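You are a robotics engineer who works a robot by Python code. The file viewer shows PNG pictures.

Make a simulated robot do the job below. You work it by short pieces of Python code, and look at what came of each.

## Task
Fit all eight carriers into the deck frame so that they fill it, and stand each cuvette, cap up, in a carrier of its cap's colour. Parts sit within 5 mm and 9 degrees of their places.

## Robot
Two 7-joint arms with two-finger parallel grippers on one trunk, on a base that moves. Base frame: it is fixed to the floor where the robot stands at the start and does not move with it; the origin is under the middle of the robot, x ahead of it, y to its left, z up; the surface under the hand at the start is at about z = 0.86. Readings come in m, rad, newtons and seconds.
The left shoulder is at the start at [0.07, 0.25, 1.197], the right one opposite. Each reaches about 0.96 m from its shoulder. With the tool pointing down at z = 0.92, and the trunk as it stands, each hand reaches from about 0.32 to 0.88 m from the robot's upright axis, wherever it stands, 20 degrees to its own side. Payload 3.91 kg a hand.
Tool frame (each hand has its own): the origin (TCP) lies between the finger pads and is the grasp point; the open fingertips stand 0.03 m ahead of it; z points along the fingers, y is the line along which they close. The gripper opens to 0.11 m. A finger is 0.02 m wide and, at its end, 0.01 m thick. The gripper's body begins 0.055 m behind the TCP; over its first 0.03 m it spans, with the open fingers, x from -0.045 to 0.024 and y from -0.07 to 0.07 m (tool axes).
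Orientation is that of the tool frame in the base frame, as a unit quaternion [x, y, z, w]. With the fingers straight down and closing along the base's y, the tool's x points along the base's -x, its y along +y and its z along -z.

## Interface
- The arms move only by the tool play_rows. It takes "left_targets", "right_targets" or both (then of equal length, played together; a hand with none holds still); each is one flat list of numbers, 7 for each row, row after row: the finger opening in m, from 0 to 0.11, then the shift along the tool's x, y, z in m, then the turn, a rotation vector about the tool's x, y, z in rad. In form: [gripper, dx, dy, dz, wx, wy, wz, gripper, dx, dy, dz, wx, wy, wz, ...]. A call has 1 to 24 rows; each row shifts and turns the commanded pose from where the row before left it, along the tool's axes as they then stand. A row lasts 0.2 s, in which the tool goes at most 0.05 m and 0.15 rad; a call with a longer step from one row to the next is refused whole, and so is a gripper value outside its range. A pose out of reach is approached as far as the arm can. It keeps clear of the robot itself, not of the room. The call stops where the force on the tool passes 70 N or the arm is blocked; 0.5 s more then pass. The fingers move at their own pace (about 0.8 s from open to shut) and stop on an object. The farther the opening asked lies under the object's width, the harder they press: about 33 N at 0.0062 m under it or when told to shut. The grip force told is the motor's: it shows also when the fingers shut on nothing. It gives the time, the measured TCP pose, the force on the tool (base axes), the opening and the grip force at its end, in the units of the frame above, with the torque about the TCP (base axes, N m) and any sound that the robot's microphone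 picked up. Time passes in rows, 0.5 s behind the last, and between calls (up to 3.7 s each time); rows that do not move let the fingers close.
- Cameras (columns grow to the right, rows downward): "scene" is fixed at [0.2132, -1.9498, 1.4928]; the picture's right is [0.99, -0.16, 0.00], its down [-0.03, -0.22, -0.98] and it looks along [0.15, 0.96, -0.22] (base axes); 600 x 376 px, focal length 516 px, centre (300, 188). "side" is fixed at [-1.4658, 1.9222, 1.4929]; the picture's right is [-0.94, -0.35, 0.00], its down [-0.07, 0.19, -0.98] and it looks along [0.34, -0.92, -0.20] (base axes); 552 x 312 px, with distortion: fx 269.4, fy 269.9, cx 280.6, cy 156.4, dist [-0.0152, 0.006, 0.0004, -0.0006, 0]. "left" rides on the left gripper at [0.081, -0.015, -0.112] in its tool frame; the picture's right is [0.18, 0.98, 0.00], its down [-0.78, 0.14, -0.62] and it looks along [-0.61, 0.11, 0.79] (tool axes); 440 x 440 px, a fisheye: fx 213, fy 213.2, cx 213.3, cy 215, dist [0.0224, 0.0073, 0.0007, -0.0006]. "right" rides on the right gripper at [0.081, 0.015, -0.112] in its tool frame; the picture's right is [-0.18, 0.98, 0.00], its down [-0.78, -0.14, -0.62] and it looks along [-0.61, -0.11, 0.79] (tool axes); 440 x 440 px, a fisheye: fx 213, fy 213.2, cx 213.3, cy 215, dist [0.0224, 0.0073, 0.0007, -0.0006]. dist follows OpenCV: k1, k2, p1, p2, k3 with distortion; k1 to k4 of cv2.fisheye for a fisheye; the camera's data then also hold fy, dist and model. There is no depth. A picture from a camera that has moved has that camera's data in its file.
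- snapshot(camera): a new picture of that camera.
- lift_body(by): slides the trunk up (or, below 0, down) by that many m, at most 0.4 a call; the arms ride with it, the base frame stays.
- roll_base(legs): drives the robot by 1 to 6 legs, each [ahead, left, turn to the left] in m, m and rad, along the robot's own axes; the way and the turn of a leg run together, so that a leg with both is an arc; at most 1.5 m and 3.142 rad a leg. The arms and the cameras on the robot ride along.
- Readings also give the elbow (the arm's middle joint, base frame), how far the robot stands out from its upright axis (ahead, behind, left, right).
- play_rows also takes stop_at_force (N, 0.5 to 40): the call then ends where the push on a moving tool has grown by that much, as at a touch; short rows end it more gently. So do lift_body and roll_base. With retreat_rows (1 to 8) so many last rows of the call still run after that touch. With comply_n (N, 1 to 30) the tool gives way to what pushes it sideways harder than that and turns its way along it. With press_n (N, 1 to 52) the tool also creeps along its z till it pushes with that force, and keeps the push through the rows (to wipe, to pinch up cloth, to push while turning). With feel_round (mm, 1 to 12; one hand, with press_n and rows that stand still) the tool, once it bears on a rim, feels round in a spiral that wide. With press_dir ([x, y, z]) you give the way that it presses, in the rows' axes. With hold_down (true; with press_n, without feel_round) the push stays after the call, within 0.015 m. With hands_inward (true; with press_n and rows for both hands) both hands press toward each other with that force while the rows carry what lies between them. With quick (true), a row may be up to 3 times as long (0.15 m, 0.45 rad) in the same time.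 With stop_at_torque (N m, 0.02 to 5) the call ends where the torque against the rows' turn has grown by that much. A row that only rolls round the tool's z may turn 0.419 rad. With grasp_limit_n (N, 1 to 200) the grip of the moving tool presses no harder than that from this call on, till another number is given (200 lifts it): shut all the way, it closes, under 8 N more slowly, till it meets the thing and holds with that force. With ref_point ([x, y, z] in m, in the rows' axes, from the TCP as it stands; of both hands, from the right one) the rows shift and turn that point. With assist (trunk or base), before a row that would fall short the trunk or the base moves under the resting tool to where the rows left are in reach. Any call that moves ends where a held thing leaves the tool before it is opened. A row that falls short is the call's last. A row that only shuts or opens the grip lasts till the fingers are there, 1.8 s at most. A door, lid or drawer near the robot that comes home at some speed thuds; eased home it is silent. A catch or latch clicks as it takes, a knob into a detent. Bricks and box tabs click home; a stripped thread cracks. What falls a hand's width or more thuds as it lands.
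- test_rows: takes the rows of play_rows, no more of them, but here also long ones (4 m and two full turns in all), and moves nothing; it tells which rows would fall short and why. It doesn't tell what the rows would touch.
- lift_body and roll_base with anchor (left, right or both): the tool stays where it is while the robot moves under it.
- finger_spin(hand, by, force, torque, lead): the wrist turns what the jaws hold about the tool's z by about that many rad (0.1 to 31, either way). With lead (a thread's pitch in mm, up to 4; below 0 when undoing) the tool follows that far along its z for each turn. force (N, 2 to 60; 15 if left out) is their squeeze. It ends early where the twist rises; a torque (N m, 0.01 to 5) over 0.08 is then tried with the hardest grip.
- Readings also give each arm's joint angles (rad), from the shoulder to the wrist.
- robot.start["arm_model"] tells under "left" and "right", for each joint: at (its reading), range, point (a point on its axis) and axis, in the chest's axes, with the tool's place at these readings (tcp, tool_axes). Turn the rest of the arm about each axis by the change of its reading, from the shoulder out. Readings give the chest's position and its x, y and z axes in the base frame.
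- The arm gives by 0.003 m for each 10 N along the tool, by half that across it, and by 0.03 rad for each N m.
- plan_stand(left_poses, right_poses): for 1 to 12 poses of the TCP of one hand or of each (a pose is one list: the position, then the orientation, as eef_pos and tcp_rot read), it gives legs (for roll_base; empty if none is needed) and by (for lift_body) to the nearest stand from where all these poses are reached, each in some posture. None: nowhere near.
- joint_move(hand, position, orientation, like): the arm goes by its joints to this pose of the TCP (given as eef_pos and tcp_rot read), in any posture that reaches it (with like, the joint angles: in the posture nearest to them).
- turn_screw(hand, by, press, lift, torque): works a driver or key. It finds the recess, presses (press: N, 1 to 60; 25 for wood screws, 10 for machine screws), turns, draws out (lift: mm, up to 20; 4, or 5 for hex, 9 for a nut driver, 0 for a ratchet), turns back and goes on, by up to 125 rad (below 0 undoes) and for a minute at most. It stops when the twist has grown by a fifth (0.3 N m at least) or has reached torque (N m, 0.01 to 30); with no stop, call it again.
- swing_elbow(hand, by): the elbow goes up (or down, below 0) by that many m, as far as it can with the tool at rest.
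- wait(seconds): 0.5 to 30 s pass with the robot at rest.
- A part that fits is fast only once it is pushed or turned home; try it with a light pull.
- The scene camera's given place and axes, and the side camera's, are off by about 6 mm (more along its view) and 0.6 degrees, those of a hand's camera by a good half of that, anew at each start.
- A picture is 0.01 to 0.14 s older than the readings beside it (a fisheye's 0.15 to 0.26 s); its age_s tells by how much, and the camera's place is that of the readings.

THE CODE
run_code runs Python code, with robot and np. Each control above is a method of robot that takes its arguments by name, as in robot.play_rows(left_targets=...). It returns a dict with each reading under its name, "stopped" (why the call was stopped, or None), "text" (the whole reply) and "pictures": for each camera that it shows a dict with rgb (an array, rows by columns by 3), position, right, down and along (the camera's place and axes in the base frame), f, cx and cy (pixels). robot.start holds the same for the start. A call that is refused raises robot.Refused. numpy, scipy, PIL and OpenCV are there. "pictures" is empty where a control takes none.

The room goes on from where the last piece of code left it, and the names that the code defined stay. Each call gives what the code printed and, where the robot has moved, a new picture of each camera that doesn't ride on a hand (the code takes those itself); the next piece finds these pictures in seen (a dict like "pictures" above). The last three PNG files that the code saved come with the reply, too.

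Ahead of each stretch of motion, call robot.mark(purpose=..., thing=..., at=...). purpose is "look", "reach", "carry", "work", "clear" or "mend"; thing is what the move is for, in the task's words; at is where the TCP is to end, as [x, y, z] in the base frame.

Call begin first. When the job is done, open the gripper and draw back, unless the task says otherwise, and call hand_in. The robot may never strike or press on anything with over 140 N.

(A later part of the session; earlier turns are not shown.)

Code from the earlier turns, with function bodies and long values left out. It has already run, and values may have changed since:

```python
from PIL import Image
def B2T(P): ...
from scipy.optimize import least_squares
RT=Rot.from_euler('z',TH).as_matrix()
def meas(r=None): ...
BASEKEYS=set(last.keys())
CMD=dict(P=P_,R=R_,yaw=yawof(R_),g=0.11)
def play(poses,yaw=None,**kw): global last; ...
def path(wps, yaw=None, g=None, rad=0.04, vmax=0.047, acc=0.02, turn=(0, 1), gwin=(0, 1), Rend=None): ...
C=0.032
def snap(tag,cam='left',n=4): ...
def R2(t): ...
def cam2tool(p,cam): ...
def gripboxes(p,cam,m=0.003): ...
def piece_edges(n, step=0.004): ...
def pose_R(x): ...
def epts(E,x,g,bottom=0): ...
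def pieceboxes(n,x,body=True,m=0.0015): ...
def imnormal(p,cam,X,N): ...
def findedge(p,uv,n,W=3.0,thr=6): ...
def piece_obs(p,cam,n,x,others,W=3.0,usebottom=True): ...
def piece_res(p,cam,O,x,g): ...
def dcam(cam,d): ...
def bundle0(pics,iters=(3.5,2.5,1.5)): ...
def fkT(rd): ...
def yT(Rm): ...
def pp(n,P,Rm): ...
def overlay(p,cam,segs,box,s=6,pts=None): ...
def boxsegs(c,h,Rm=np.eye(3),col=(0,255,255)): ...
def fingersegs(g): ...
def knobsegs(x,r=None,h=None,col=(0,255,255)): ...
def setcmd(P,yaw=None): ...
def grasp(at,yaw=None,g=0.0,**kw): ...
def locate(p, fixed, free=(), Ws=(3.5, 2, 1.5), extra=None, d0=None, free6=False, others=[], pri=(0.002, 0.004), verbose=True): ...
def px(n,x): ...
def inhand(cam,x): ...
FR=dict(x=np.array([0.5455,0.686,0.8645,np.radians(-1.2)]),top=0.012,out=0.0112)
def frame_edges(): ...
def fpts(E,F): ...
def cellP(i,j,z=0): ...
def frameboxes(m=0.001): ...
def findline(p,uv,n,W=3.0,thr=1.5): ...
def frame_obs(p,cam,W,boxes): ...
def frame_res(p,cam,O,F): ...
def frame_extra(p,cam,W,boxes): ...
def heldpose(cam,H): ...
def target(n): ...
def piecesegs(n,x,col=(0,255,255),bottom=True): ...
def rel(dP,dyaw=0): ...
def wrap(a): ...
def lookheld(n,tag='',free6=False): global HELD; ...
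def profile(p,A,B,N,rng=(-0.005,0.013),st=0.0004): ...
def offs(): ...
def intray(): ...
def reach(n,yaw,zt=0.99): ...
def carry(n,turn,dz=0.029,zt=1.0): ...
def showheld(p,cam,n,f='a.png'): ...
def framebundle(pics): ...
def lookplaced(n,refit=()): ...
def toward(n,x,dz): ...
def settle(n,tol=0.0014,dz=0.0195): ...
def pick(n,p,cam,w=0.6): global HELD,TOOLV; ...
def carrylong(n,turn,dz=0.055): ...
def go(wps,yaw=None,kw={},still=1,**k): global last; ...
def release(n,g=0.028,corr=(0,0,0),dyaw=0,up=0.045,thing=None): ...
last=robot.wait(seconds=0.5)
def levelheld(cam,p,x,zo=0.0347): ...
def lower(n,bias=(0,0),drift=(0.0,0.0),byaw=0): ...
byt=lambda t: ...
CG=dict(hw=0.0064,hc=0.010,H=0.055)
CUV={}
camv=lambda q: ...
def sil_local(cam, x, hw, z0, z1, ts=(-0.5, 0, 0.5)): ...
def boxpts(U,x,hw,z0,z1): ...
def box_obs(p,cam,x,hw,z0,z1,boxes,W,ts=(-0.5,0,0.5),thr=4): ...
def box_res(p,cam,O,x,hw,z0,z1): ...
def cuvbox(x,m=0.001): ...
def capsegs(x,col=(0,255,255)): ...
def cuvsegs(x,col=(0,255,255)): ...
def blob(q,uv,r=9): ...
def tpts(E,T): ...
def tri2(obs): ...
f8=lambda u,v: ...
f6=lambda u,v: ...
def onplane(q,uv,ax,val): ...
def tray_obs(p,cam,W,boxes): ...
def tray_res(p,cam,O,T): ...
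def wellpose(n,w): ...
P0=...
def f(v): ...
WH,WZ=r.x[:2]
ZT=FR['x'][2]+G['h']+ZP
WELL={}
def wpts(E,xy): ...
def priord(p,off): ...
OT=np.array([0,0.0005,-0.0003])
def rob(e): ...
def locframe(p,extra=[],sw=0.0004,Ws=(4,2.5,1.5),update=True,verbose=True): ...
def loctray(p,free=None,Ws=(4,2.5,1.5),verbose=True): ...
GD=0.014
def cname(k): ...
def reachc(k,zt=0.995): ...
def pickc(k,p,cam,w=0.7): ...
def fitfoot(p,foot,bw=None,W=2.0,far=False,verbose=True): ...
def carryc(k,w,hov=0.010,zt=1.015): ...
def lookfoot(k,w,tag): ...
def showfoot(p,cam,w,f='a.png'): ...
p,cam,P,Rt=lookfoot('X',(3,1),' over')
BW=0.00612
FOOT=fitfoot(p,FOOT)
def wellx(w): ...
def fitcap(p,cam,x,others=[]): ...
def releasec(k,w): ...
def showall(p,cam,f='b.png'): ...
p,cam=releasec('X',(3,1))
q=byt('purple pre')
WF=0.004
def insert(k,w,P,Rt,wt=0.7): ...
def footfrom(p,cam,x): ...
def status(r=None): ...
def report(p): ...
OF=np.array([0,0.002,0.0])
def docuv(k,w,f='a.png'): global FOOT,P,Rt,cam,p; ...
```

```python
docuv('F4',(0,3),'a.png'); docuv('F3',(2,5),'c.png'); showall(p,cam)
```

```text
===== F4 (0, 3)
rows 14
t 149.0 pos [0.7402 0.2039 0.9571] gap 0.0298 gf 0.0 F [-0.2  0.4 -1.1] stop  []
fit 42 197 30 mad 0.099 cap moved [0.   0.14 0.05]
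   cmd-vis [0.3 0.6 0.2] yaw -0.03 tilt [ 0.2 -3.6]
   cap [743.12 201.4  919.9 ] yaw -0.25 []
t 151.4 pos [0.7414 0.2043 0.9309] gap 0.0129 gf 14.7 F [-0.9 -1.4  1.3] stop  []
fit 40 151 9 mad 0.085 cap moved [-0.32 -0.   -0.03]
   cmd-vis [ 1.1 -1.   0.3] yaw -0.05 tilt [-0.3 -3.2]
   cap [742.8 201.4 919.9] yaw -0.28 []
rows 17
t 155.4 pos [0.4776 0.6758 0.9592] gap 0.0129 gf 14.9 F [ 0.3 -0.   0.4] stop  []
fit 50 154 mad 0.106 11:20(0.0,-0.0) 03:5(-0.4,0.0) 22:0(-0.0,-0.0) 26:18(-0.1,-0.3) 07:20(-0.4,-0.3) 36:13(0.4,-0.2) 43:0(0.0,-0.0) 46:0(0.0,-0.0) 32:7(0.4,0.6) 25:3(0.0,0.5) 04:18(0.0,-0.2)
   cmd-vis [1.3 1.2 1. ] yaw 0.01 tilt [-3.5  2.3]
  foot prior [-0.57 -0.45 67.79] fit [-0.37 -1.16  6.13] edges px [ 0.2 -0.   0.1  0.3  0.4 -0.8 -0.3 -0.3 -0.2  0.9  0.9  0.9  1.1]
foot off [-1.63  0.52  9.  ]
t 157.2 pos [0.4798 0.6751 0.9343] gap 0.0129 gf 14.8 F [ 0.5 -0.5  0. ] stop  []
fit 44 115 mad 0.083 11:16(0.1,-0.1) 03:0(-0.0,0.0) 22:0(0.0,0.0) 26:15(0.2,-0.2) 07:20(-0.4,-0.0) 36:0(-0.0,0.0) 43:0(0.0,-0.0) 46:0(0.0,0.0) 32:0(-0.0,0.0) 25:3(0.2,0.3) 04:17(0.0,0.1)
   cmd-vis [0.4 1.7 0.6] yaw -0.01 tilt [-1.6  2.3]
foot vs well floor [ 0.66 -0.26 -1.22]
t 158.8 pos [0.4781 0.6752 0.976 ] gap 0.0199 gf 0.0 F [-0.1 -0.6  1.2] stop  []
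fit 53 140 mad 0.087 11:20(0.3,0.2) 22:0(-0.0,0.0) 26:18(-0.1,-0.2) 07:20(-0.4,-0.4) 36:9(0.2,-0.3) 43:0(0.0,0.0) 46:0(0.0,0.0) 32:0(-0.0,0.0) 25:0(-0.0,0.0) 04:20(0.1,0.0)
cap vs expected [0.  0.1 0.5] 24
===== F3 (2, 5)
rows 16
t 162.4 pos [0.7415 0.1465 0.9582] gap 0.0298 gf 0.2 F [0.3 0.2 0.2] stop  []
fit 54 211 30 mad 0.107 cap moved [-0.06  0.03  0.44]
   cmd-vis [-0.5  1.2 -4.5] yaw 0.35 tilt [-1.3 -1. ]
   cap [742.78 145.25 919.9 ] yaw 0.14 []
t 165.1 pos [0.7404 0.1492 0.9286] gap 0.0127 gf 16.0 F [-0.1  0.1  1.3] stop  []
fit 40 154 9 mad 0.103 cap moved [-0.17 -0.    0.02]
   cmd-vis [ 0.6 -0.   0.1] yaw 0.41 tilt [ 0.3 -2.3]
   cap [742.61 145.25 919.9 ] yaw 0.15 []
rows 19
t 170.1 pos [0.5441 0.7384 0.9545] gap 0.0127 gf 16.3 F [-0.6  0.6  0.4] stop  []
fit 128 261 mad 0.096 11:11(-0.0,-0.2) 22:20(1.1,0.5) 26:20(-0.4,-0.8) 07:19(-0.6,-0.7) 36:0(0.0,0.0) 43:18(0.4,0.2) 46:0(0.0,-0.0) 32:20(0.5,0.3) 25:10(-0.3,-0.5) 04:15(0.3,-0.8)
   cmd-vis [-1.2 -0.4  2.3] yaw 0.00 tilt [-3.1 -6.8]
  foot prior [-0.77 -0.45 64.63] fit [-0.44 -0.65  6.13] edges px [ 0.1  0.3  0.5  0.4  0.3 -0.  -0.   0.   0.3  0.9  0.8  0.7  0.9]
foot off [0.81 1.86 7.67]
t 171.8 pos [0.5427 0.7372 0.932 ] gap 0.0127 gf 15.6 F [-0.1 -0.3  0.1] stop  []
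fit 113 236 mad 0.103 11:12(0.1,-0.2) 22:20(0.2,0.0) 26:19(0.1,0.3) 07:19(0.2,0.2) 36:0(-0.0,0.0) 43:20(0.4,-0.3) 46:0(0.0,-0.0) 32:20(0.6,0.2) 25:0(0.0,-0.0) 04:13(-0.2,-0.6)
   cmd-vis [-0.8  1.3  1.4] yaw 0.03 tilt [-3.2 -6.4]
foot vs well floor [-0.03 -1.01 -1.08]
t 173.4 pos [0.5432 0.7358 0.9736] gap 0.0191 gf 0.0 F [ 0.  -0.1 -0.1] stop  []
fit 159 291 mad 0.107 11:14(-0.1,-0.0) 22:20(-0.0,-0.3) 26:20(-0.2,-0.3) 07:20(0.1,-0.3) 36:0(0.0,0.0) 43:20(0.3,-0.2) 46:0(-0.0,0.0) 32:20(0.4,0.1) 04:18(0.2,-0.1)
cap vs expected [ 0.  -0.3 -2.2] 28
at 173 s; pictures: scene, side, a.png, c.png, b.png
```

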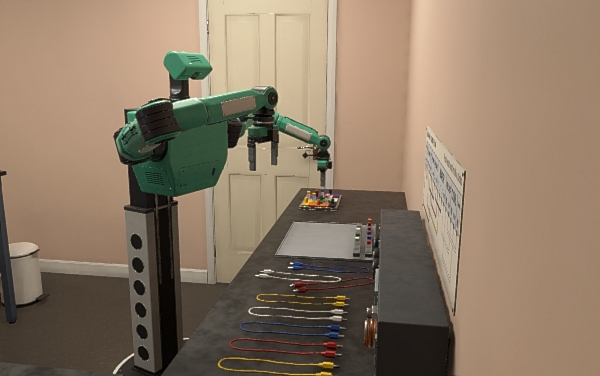

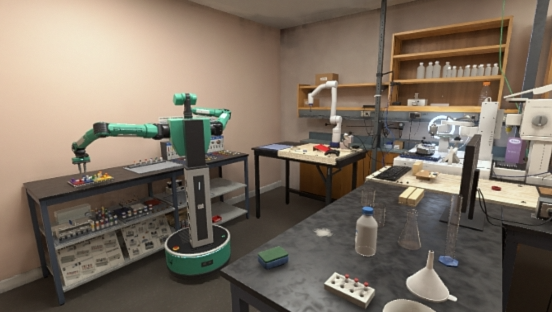

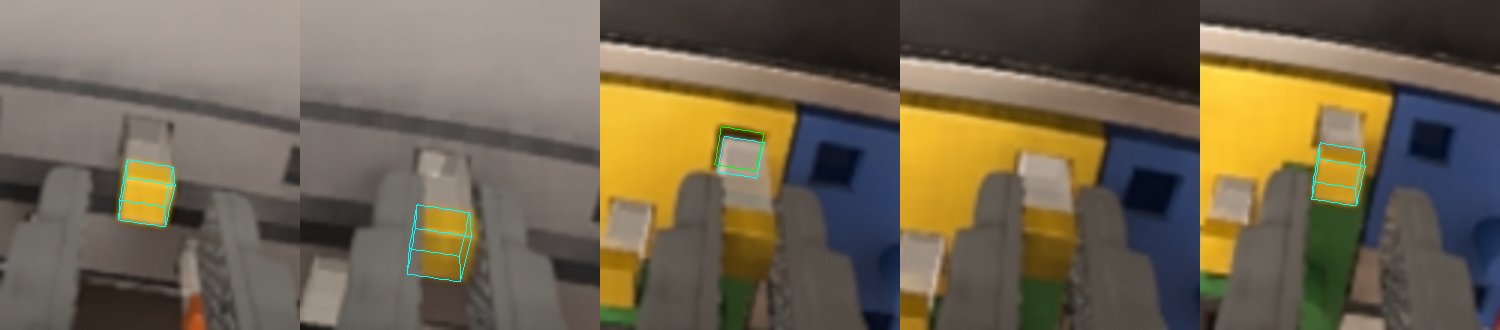

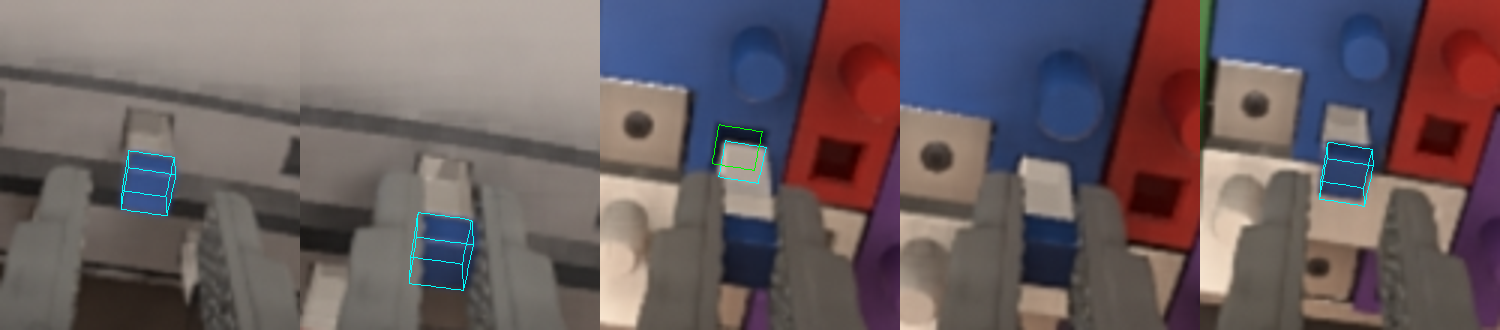

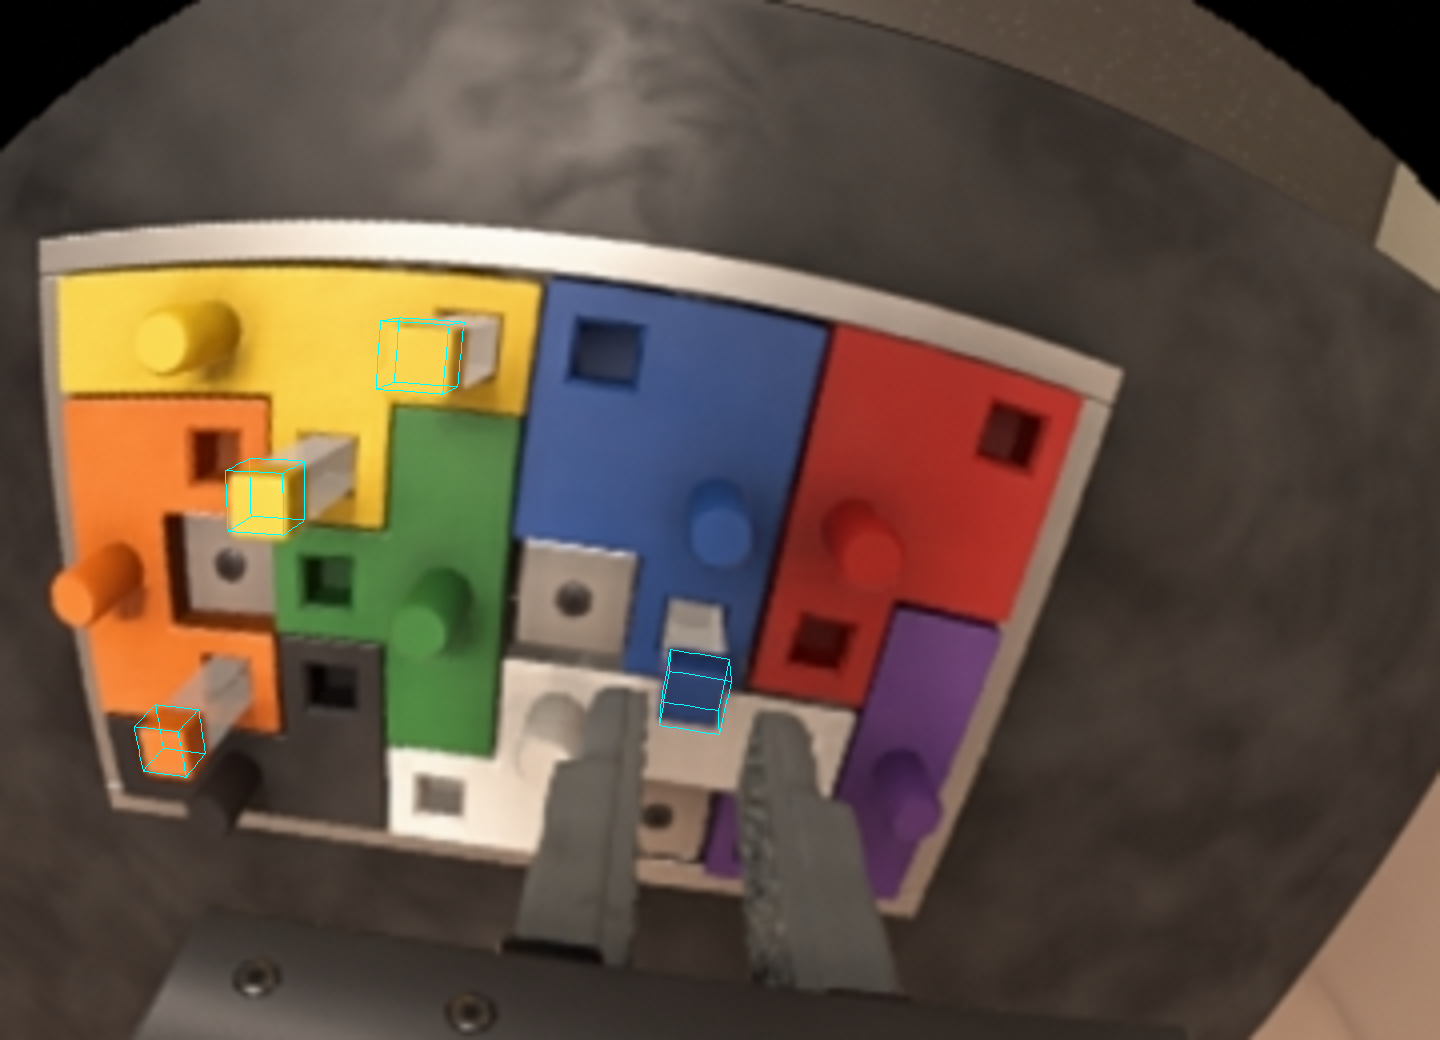

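```python
def go(wps,yaw=None,kw={},still=2,**k):
    global last
    ps=path(wps,yaw=yaw,**k); assert len(ps)<=24
    if len(ps)+still<=24: return play(ps+[ps[-1]]*still,yaw=yaw,**kw)
    r=play(ps,yaw=yaw,**kw); last=robot.wait(seconds=0.5); return r
BASEKEYS|={'left_mean force','right_mean force'}
def pickc(k,p,cam,w=np.array([0.6,0.6,0.25])):
    P,Rt=cam2tool(p,cam); x=CUV[k]['x']; assert np.hypot(*(x[:2]-P[:2]))<0.005
    at=x[:3]+[0,0,GD]+w*(B2T(CMD['P'])-P)+(1-w)*OT
    r=grasp(at,grasp_limit_n=15); assert 0.009<r['left_finger_gap']<0.015 and not r['stopped']
    q=snap(k+' held'); cam,x2=loctray(q,k); report(q); return q,cam,x2
OT=np.array([0.0008,-0.0002,0.0001]); OF=np.array([0,0.0018,0.0005])
docuv('F2',(4,3),'a.png'); docuv('F1',(2,2),'c.png'); showall(p,cam)
```

```text
===== F2 (4, 3)
t 178.5 pos [0.7405 0.0918 0.9569] gap 0.0283 gf 0.1 F [-0.6  0.2 -0.5] stop  []
fit 55 196 30 mad 0.136 cap moved [-0.03  0.12 -0.18]
   cmd-vis [1.1 0.5 0.9] yaw 0.34 tilt [-0.4 -0.9]
   cap [742.53  89.3  919.9 ] yaw -0.48 []
t 180.7 pos [0.7417 0.0916 0.9314] gap 0.0128 gf 13.8 F [-0.1 -1.1 -0.4] stop  []
fit 48 143 7 mad 0.126 cap moved [ 0.11 -0.    0.17]
   cmd-vis [ 1.5 -0.6  0.7] yaw 0.32 tilt [1.  0.8]
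t 185.1 pos [0.6062 0.6738 0.9567] gap 0.0128 gf 13.6 F [-1.2 -0.2  0.3] stop  []
fit 126 281 mad 0.108 11:20(0.1,-0.1) 22:17(-0.1,-0.6) 26:11(-0.4,0.2) 07:20(-0.2,0.3) 36:20(0.1,-0.5) 43:10(0.1,-0.9) 46:20(0.1,-0.1) 32:17(0.1,1.1) 04:20(-0.3,0.7)
   cmd-vis [0.  0.9 2.5] yaw -0.17 tilt [-1.4  1.1]
  foot prior [-0.56 -0.45 67.63] fit [-0.85 -0.95  6.12] edges px [-0.4 -0.3 -0.1 -0.3 -0.3  0.5  nan  nan -1.1  0.7  0.6  0.5  0.4]
foot off [0.06 0.64 8.05]
t 186.8 pos [0.6068 0.6711 0.9342] gap 0.0128 gf 14.3 F [-0.6  0.5  0. ] stop  []
fit 94 236 mad 0.095 11:19(0.1,-0.2) 22:20(0.0,1.2) 26:6(0.1,0.1) 07:18(-0.4,0.4) 36:20(0.1,-0.0) 43:0(-0.0,-0.0) 46:20(0.4,0.0) 32:19(0.2,0.0) 04:20(0.1,-0.1)
   cmd-vis [-0.5  2.3  0.8] yaw -0.18 tilt [-1.5  2.6]
foot vs well floor [ 0.52 -1.04 -0.24]
t 188.4 pos [0.6071 0.6723 0.9754] gap 0.0194 gf 0.1 F [-0.8 -0.   0.4] stop  []
fit 141 290 mad 0.094 11:20(0.1,0.2) 22:20(0.0,0.5) 26:12(-0.0,0.2) 07:20(-0.2,0.2) 36:20(-0.0,-0.1) 46:20(-0.0,-0.1) 32:19(-0.0,0.2) 04:18(-0.1,0.1)
cap vs expected [ 0.  -0.6 -1.1] 29
===== F1 (2, 2)
t 192.3 pos [0.7394 0.0346 0.9557] gap 0.0299 gf 0.0 F [0.3 0.2 0.1] stop  []
fit 54 175 30 mad 0.117 cap moved [0.08 0.09 0.34]
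   cmd-vis [2.6 0.2 1.6] yaw 0.35 tilt [-4.2  0.6]
   cap [742.36  33.23 919.9 ] yaw 0.04 []
t 195.0 pos [0.7417 0.0332 0.9326] gap 0.0124 gf 16.1 F [ 0.   0.  -0.3] stop  []
fit 46 133 9 mad 0.121 cap moved [ 0.13 -0.   -0.25]
   cmd-vis [2.1 0.4 0.5] yaw 0.39 tilt [-2.7 -5.3]
t 199.5 pos [0.5427 0.6423 0.9583] gap 0.0124 gf 16.1 F [-0.2 -0.8 -0.9] stop  []
fit 143 247 mad 0.129 11:15(-0.3,-0.0) 22:6(-0.0,-0.6) 26:18(0.6,0.4) 07:20(0.2,0.7) 36:5(0.3,-0.0) 46:20(0.5,0.1) 32:0(0.0,-0.0) 04:20(0.1,0.6)
   cmd-vis [-0.1  0.8  1.1] yaw 0.11 tilt [-3.8  0.9]
  foot prior [-0.51 -0.45 68.  ] fit [-0.08  0.39  6.13] edges px [ 0.4  0.6  0.3  0.3  0.5  1.4  1.3  1.2  1.3 -0.7 -0.6 -0.7 -0.9]
foot off [-0.36  1.55  9.45]
t 201.3 pos [0.5432 0.6407 0.9366] gap 0.0124 gf 16.1 F [ 0.4 -0.3  0.8] stop  []
fit 109 195 mad 0.141 11:15(-0.0,-0.1) 22:0(0.0,-0.0) 26:17(0.6,0.2) 07:20(0.3,0.7) 36:0(0.0,0.0) 46:20(0.7,-0.0) 32:0(-0.0,-0.0) 04:14(0.0,0.2)
   cmd-vis [-1.1  1.6  1. ] yaw 0.18 tilt [-4.4  1.7]
foot vs well floor [ 1.01 -0.47 -1.43]
t 202.9 pos [0.5429 0.6405 0.9746] gap 0.0198 gf 0.1 F [ 0.1 -0.8 -0.1] stop  []
fit 174 283 mad 0.121 11:18(-0.0,-0.5) 26:17(0.5,0.4) 07:20(0.1,0.6) 36:9(0.7,0.2) 46:20(0.7,0.3) 32:5(0.1,0.2) 04:20(0.2,0.0)
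cap vs expected [ 0.   0.3 -1.4] 28
at 203 s; pictures: scene, side, a.png, c.png, b.png
```

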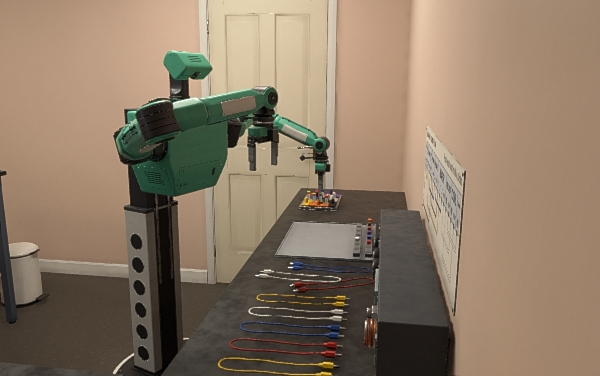

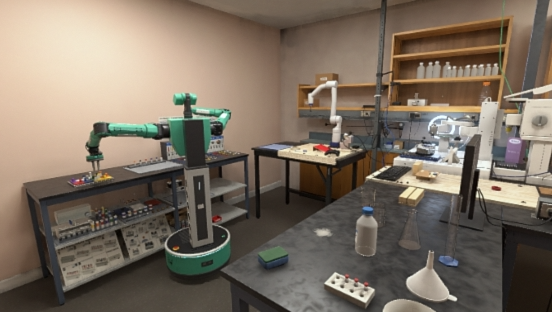

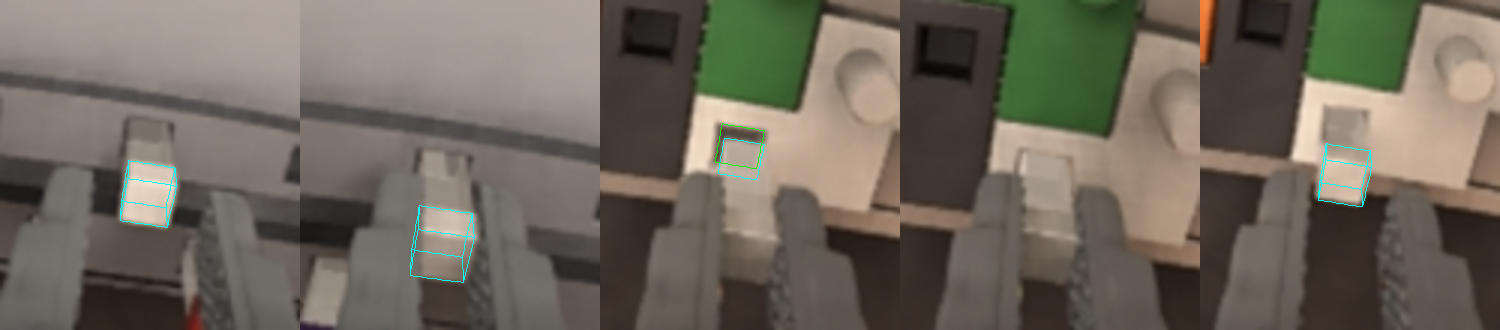

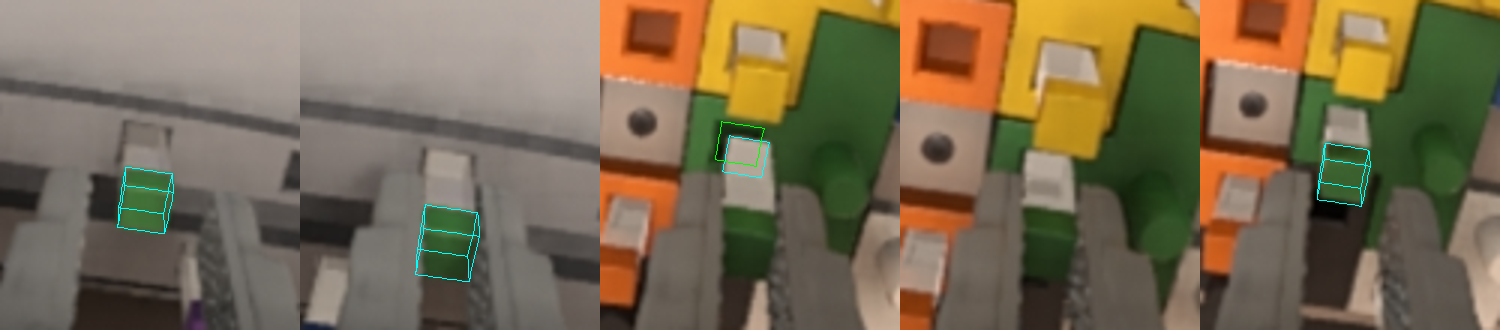

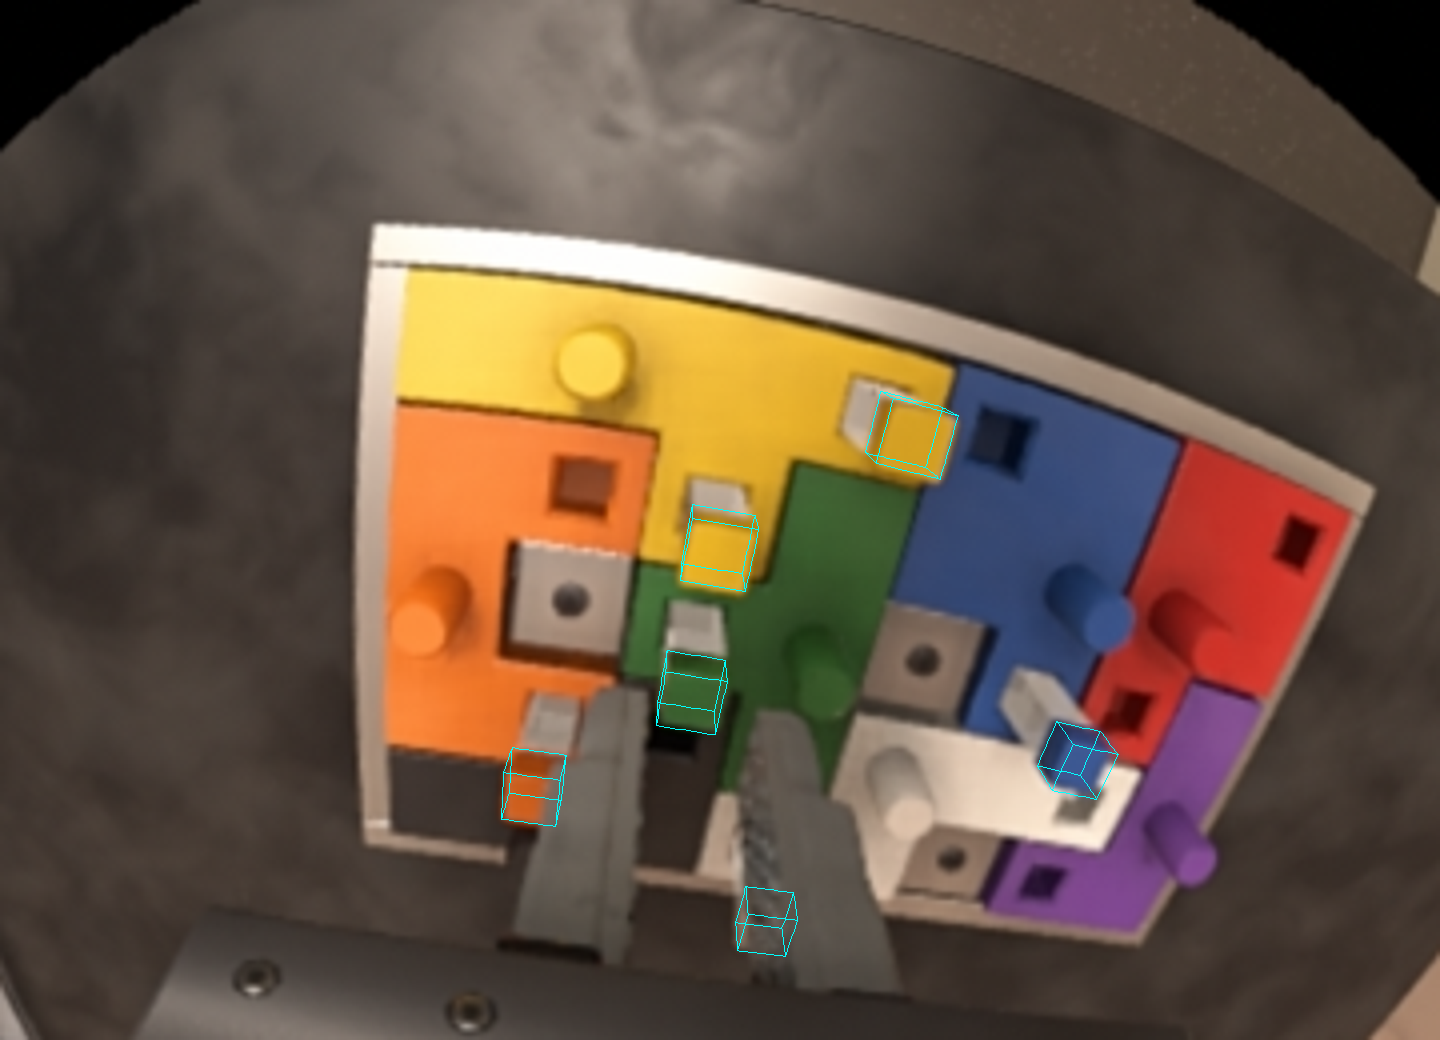

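```python
OF=np.array([0.0002,0.0012,0.001]); OIN=np.array([-0.0004,0.0019,0.0008]); OT=np.array([0.001,0.0,0.0003])
def insert(k,w,P,Rt,wt=0.5):
    off=B2T(CMD['P'])-P; offe=OIN+wt*(off-OF); z0=B2T(CMD['P'])[2]
    at=np.r_[WELL[w]['xy'],FR['x'][2]+WF-0.0015]-Rt@FOOT+offe; H=z0-at[2]; free=H-0.0142; assert np.hypot(*(at-B2T(CMD['P']))[:2])<0.004
    ps=[(RT@np.r_[at[:2],z0-dz],CMD['R'],0.0) for dz in(free*0.35,free*0.8,free+0.002,free+0.006,free+0.0105,H-0.001,H,H)]
    r=play(ps,stop_at_force=5)
    p,cam,P2,Rt2=lookfoot(k,w,' in'); e=P2+Rt2@FOOT-np.r_[WELL[w]['xy'],FR['x'][2]+WF]; print('foot vs well floor',np.round(e*1000,2))
    if r['stopped']: q=B2T(CMD['P']); setcmd((q[0],q[1],P2[2]+0.0003))
    return p,cam,e
def releasec(k,w):
    release(None,g=0.019,up=0.04,thing=cname(k)); WELL[w]['full']=True
    p=snap(k+' placed'); cam=locframe(p); x,n=fitcap(p,cam,wellx(w),[cuvbox(wellx(m)) for m in WELL if WELL[m]['full'] and m!=w]); print('cap vs expected',np.round((x-wellx(w))[:3]*1000,1),n); return p,cam
docuv('B5',(1,1),'a.png'); docuv('B4',(3,2),'c.png'); showall(p,cam)
```

```text
===== B5 (1, 1)
t 206.1 pos [0.7854 0.2304 0.9605] gap 0.03 gf 0.1 F [-0.4  1.2  0.3] stop  []
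fit 38 124 30 mad 0.076 cap moved [ 0.04 -0.04 -0.44]
   cmd-vis [ 0.3  0.1 -1.3] yaw 0.05 tilt [ 0.8 -5.4]
   cap [785.34 229.06 919.9 ] yaw -0.74 []
t 208.8 pos [0.7831 0.2311 0.933 ] gap 0.0128 gf 9.9 F [0.2 0.4 0.4] stop  []
fit 34 90 9 mad 0.064 cap moved [ 0.11 -0.   -0.19]
   cmd-vis [ 0.8  1.  -1.2] yaw 0.15 tilt [ 0.7 -1.3]
t 212.5 pos [0.5088 0.6088 0.9587] gap 0.0125 gf 16.1 F [ 0.3 -0.1  0.3] stop  []
fit 47 117 mad 0.110 11:5(0.3,-0.0) 26:16(0.0,0.4) 07:20(-0.1,0.5) 36:0(0.0,0.0) 46:15(0.3,0.3) 32:0(-0.0,-0.0) 04:14(-0.6,-0.2)
   cmd-vis [0.4 0.8 1.7] yaw -0.38 tilt [-3.7  2.8]
  foot prior [-0.31 -0.45 69.1 ] fit [-0.34  0.56  6.13] edges px [-0.2  0.   0.1 -0.2 -0.1  1.3  1.3  1.2  1.2 -1.  -0.9 -1.  -1.1]
foot off [-0.38  1.19  9.34]
t 214.4 pos [0.5092 0.6075 0.936 ] gap 0.0125 gf 16.4 F [-0.6 -0.5  0.6] stop  []
fit 31 75 mad 0.115 11:0(-0.0,0.0) 26:13(0.1,0.1) 07:20(-0.1,0.1) 36:0(-0.0,0.0) 46:0(-0.0,-0.0) 32:0(-0.0,0.0) 04:11(-0.1,0.1)
   cmd-vis [-0.5  1.8  1.8] yaw -0.22 tilt [-2.  -1.4]
foot vs well floor [ 0.34 -0.35 -2.13]
t 216.0 pos [0.5091 0.6082 0.9759] gap 0.0191 gf 0.0 F [0.5 0.4 0.3] stop  []
fit 68 143 mad 0.101 26:20(0.0,0.4) 07:20(-0.1,0.6) 36:0(-0.0,0.0) 46:20(-0.1,0.4) 32:0(0.0,-0.0) 04:15(0.1,0.2)
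cap vs expected [ 0.   0.8 -1. ] 30
===== B4 (3, 2)
t 219.5 pos [0.7851 0.1754 0.9577] gap 0.0298 gf 0.1 F [-0.7 -0.  -0.5] stop  []
fit 42 137 21 mad 0.084 cap moved [ 0.2  -0.08  0.32]
   cmd-vis [ 0.5 -0.6 -0.2] yaw 0.12 tilt [ 5.1 -3.3]
   cap [785.24 172.96 919.9 ] yaw 0.02 []
t 222.0 pos [0.7821 0.1746 0.9309] gap 0.0128 gf 15.3 F [-0.6  0.3  0.3] stop  []
fit 36 96 9 mad 0.078 cap moved [-0.42  0.   -0.11]
   cmd-vis [2.5 0.4 1. ] yaw 0.19 tilt [ 6.5 -3.5]
t 225.7 pos [0.5741 0.6404 0.9578] gap 0.0128 gf 15.2 F [ 0.3 -1.2 -1.4] stop  []
fit 180 267 mad 0.095 26:12(0.2,0.4) 07:20(0.1,0.6) 36:15(0.2,0.6) 46:20(0.5,0.6) 32:0(-0.0,0.0) 04:20(0.2,0.3)
   cmd-vis [-1.2  2.4  0.7] yaw -0.12 tilt [ 0.5 -1.2]
  foot prior [-0.96 -0.45 67.21] fit [-0.98  0.35  6.13] edges px [ 0.  -0.1 -0.1 -0.1  0.   1.1  1.2  1.2  1.1 -0.3 -0.4 -0.6 -0.8]
foot off [ 1.49 -0.77 10.34]
t 227.5 pos [0.572  0.6428 0.9336] gap 0.0128 gf 14.7 F [-0.4 -0.8 -0.1] stop  []
fit 154 233 mad 0.129 26:12(0.3,0.4) 07:20(0.2,0.7) 36:12(0.3,1.2) 46:20(0.6,0.6) 32:0(0.0,0.0) 04:15(0.0,0.2)
   cmd-vis [-0.1  1.2  0.9] yaw -0.13 tilt [ 0.2 -2.1]
foot vs well floor [-1.    1.23 -1.76]
t 229.1 pos [0.5726 0.6423 0.9748] gap 0.0186 gf 0.0 F [ 0.1  0.3 -0.1] stop  []
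fit 179 265 mad 0.100 26:13(-0.1,0.5) 07:20(0.2,0.6) 36:15(-0.1,1.3) 46:20(0.3,0.2) 04:18(0.2,-0.0)
cap vs expected [ 0.   0.8 -1.8] 17
at 229 s; pictures: scene, side, a.png, c.png, b.png
```

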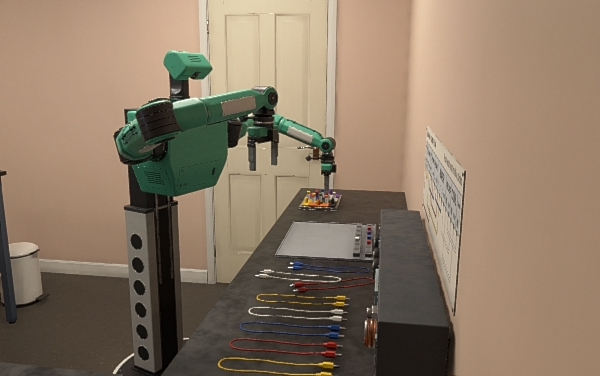

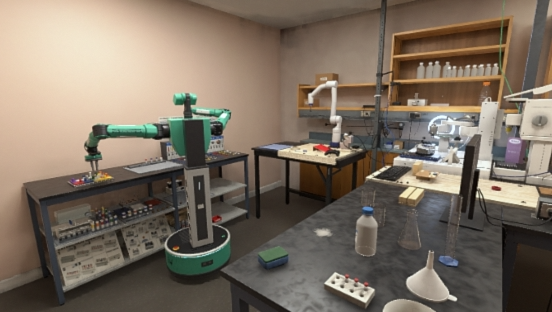

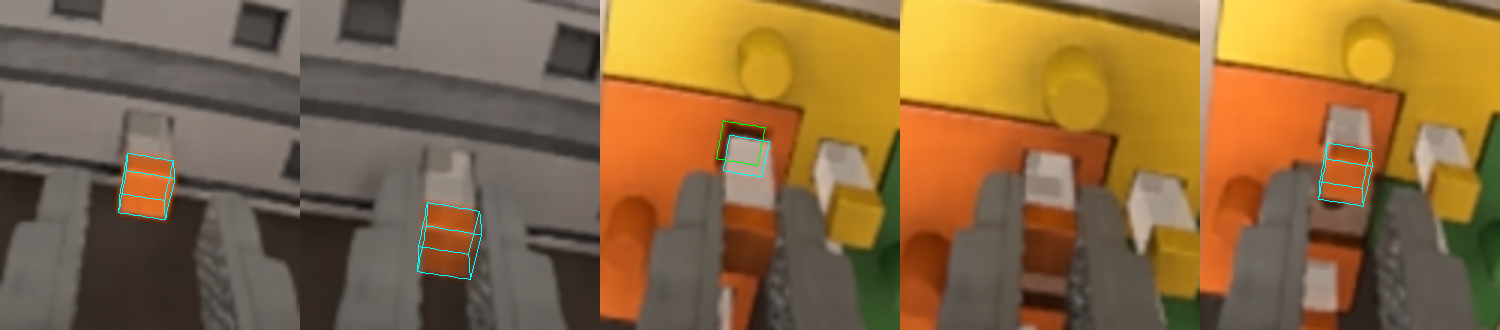

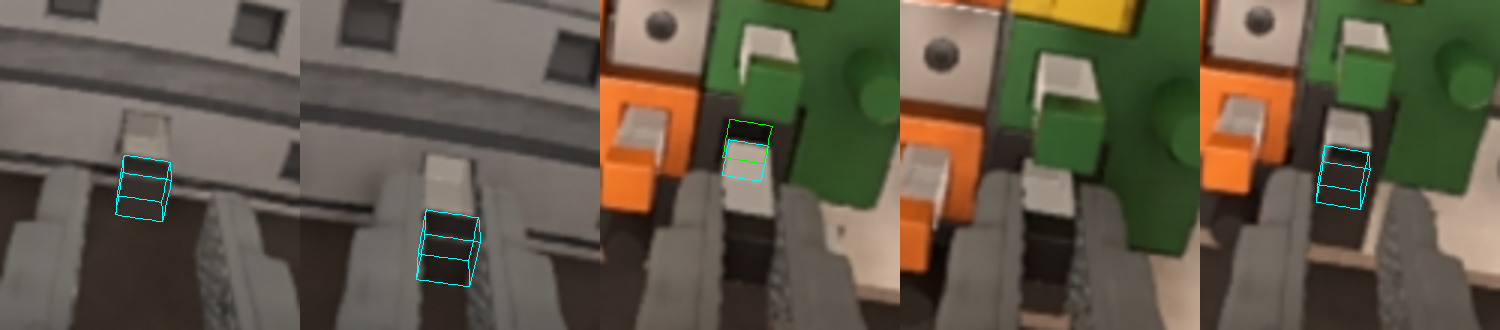

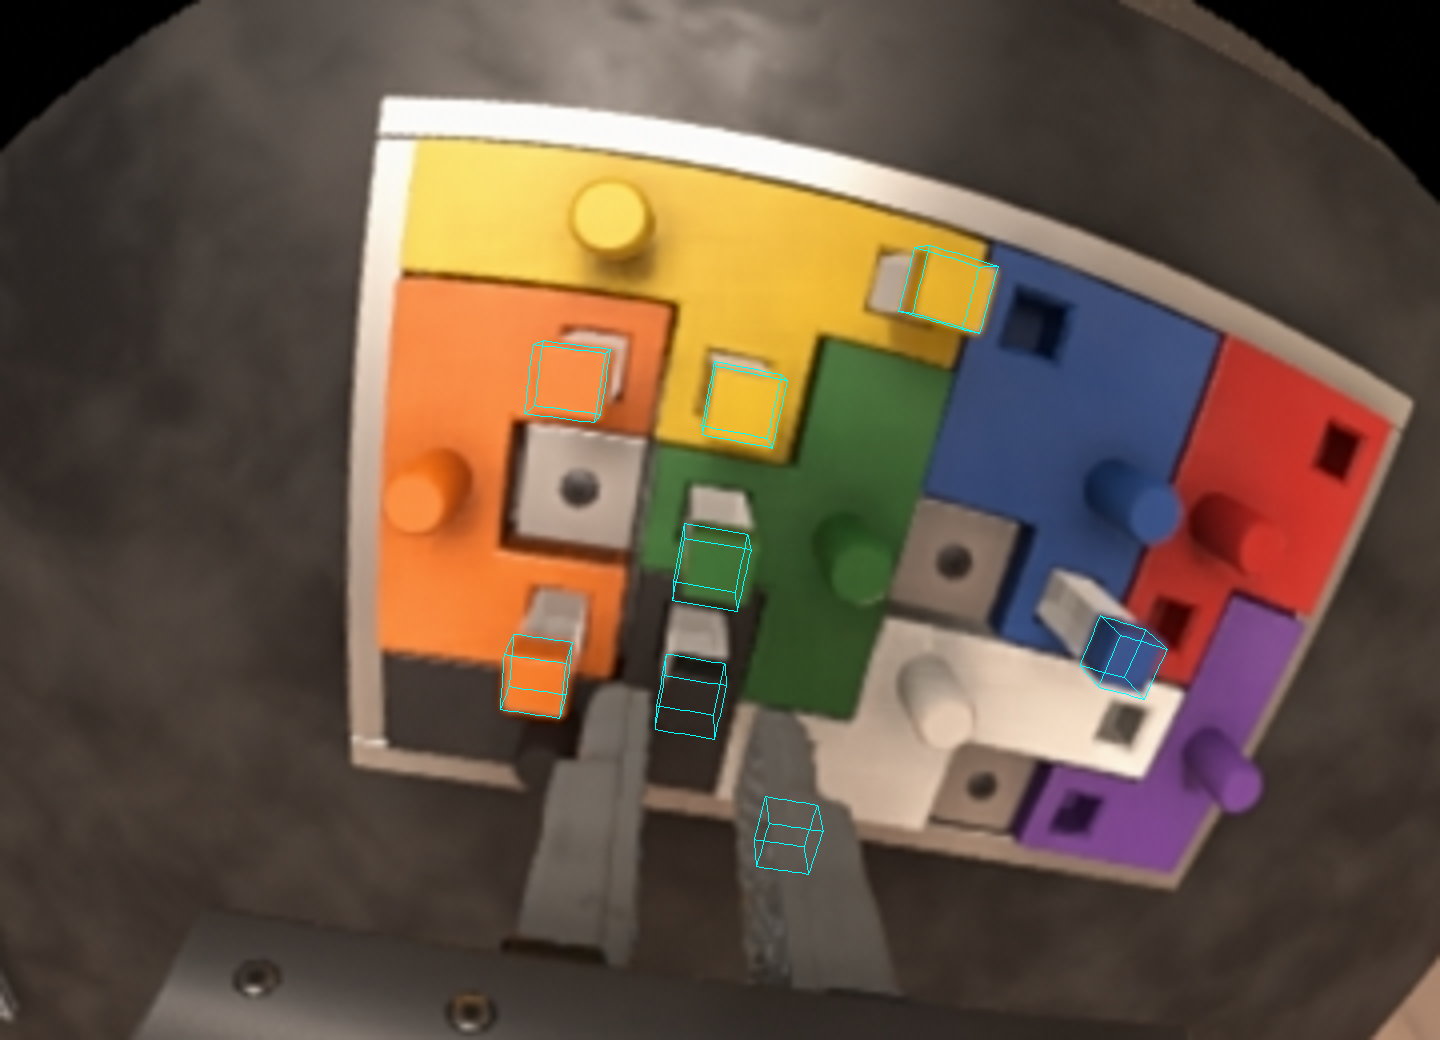

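```python
def capheight(w,qs):
    x=wellx(w)
    for W in(3.5,2.5,1.5):
        ob=[(q,camv(q),box_obs(q,camv(q),x,CG['hw'],0,CG['hc'],gripboxes(q,camv(q),0.001)+[cuvbox(wellx(m)) for m in WELL if WELL[m]['full'] and m!=w],W,ts=(-.6,-.3,0,.3,.6))) for q in qs]; x0=x.copy()
        r=least_squares(lambda v:np.r_[np.concatenate([rob(box_res(q,c,O,x0+np.r_[v,0],CG['hw'],0,CG['hc'])) for q,c,O in ob if len(O)]),v/0.005],np.zeros(3),x_scale=1e-3); x=x0+np.r_[r.x,0]
    return x
qs=[byt(t) for t in('F3 over','F3 placed','F2 over','F2 placed','F1 over')]
for w in((3,1),(1,2),(0,3)): px(str(w),capheight(w,qs))
px('25',capheight((2,5),qs[1:]))
WF=0.003; OIN=np.array([-0.0003,0.0018,0.001]); insert.__defaults__=(0.3,)
docuv('B3',(0,7),'a.png'); docuv('B2',(4,6),'c.png'); showall(p,cam)
```

```text
(3, 1) [576.31 604.47 923.37] yaw -1.07 []
   (1, 2) [513.45 637.3  922.44] yaw -1.07 []
   (0, 3) [483.38 669.39 926.94] yaw -1.07 []
   25 [546.32 732.53 922.39] yaw -1.07 []
===== B3 (0, 7)
t 232.6 pos [0.7846 0.1174 0.9568] gap 0.0297 gf 0.0 F [ 0.3 -0.1  0.4] stop  []
fit 53 155 30 mad 0.106 cap moved [ 0.21  0.13 -0.19]
   cmd-vis [1.  0.1 0.6] yaw 0.19 tilt [-0.4 -1.5]
   cap [784.99 117.11 919.9 ] yaw -0.49 []
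t 234.5 pos [0.785  0.1186 0.9319] gap 0.013 gf 9.4 F [0.4 0.2 0.2] stop  []
fit 48 128 9 mad 0.096 cap moved [-0.09  0.   -0.18]
   cmd-vis [0.4 0.1 0.6] yaw 0.12 tilt [-2.4 -1.5]
t 239.4 pos [0.4807 0.8028 0.9577] gap 0.0128 gf 15.7 F [-0.2 -0.6  0.9] stop  []
fit 27 65 mad 0.147 26:6(0.0,-0.7) 07:6(-0.2,0.2) 36:7(-0.1,-0.2) 46:0(-0.0,0.0) 04:19(0.2,-0.5)
   cmd-vis [-1.   1.6  3.4] yaw -0.31 tilt [-1.3 -9.3]
  foot prior [ 0.56 -0.45 67.82] fit [0.69 0.1  6.13] edges px [ 0.1 -0.   0.1  0.3  0.1  0.8  0.9  0.8  0.8 -0.1 -0.3 -0.5 -0.5]
foot off [ 1.06 -0.73  7.59]
t 241.2 pos [0.4787 0.8029 0.9343] gap 0.0128 gf 15.1 F [ 0.2 -1.2  1.4] stop  []
fit 4 28 mad 0.108 26:4(0.1,-0.1) 07:0(0.0,0.0) 36:0(0.0,-0.0) 46:0(-0.0,0.0) 04:20(-0.2,-0.0)
   cmd-vis [-1.3  2.   2.1] yaw -0.10 tilt [-0.3 -4.2]
foot vs well floor [ 0.7   0.28 -1.84]
t 243.1 pos [0.4804 0.8039 0.9734] gap 0.0191 gf 0.1 F [0.7 0.  0.5] stop  []
fit 28 52 mad 0.118 26:4(-0.0,-0.5) 36:0(-0.0,-0.0) 46:0(0.0,0.0) 04:20(-0.1,-0.3)
cap vs expected [ 0.   0.7 -2. ] 16
===== B2 (4, 6)
t 247.6 pos [0.7825 0.0625 0.9575] gap 0.0292 gf 0.1 F [-0.4  0.3  0.8] stop  []
fit 58 141 30 mad 0.108 cap moved [ 0.05  0.13 -0.66]
   cmd-vis [ 1.1  0.  -0.2] yaw 0.14 tilt [ 0.5 -6.1]
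   cap [784.57  61.05 919.9 ] yaw -0.96 []
t 249.8 pos [0.7839 0.063  0.9315] gap 0.0131 gf 13.0 F [ 0.4  0.1 -0.8] stop  []
fit 54 117 9 mad 0.124 cap moved [ 0.22 -0.    0.02]
   cmd-vis [1.  0.6 0.1] yaw 0.20 tilt [ 3.4 -4.6]
t 254.7 pos [0.607  0.7675 0.9575] gap 0.0131 gf 12.3 F [ 0.6  0.9 -0.1] stop  []
fit 78 142 mad 0.104 26:19(0.1,-0.2) 36:20(-0.2,0.3) 46:5(0.0,-0.0) 04:20(0.0,-0.1)
   cmd-vis [0.4 2.4 2.1] yaw -0.34 tilt [-2.6  1.3]
  foot prior [ 0.15 -0.45 68.09] fit [0.09 0.27 6.13] edges px [-0.2 -0.   0.  -0.2 -0.1  1.1  1.1  1.   0.9 -0.5 -0.4 -0.6 -0.8]
foot off [-0.3  -0.64  8.93]
t 256.5 pos [0.6073 0.7679 0.9347] gap 0.0131 gf 12.4 F [-0.4  0.2  2.6] stop  []
fit 61 112 mad 0.102 26:20(0.2,0.1) 36:20(0.1,0.0) 46:0(-0.0,0.0) 04:11(-0.1,0.1)
   cmd-vis [0.1 2.5 0.7] yaw 0.15 tilt [-2.1 -0.4]
foot vs well floor [-0.32 -0.5  -0.85]
t 258.0 pos [0.6087 0.7674 0.974 ] gap 0.019 gf 0.1 F [0.1 0.3 0.5] stop  []
fit 82 141 mad 0.112 26:20(0.0,-0.0) 36:20(-0.3,-0.3) 04:19(-0.0,-0.0)
cap vs expected [ 0.   0.1 -0.8] 25
at 258 s; pictures: scene, side, a.png, c.png, b.png
```

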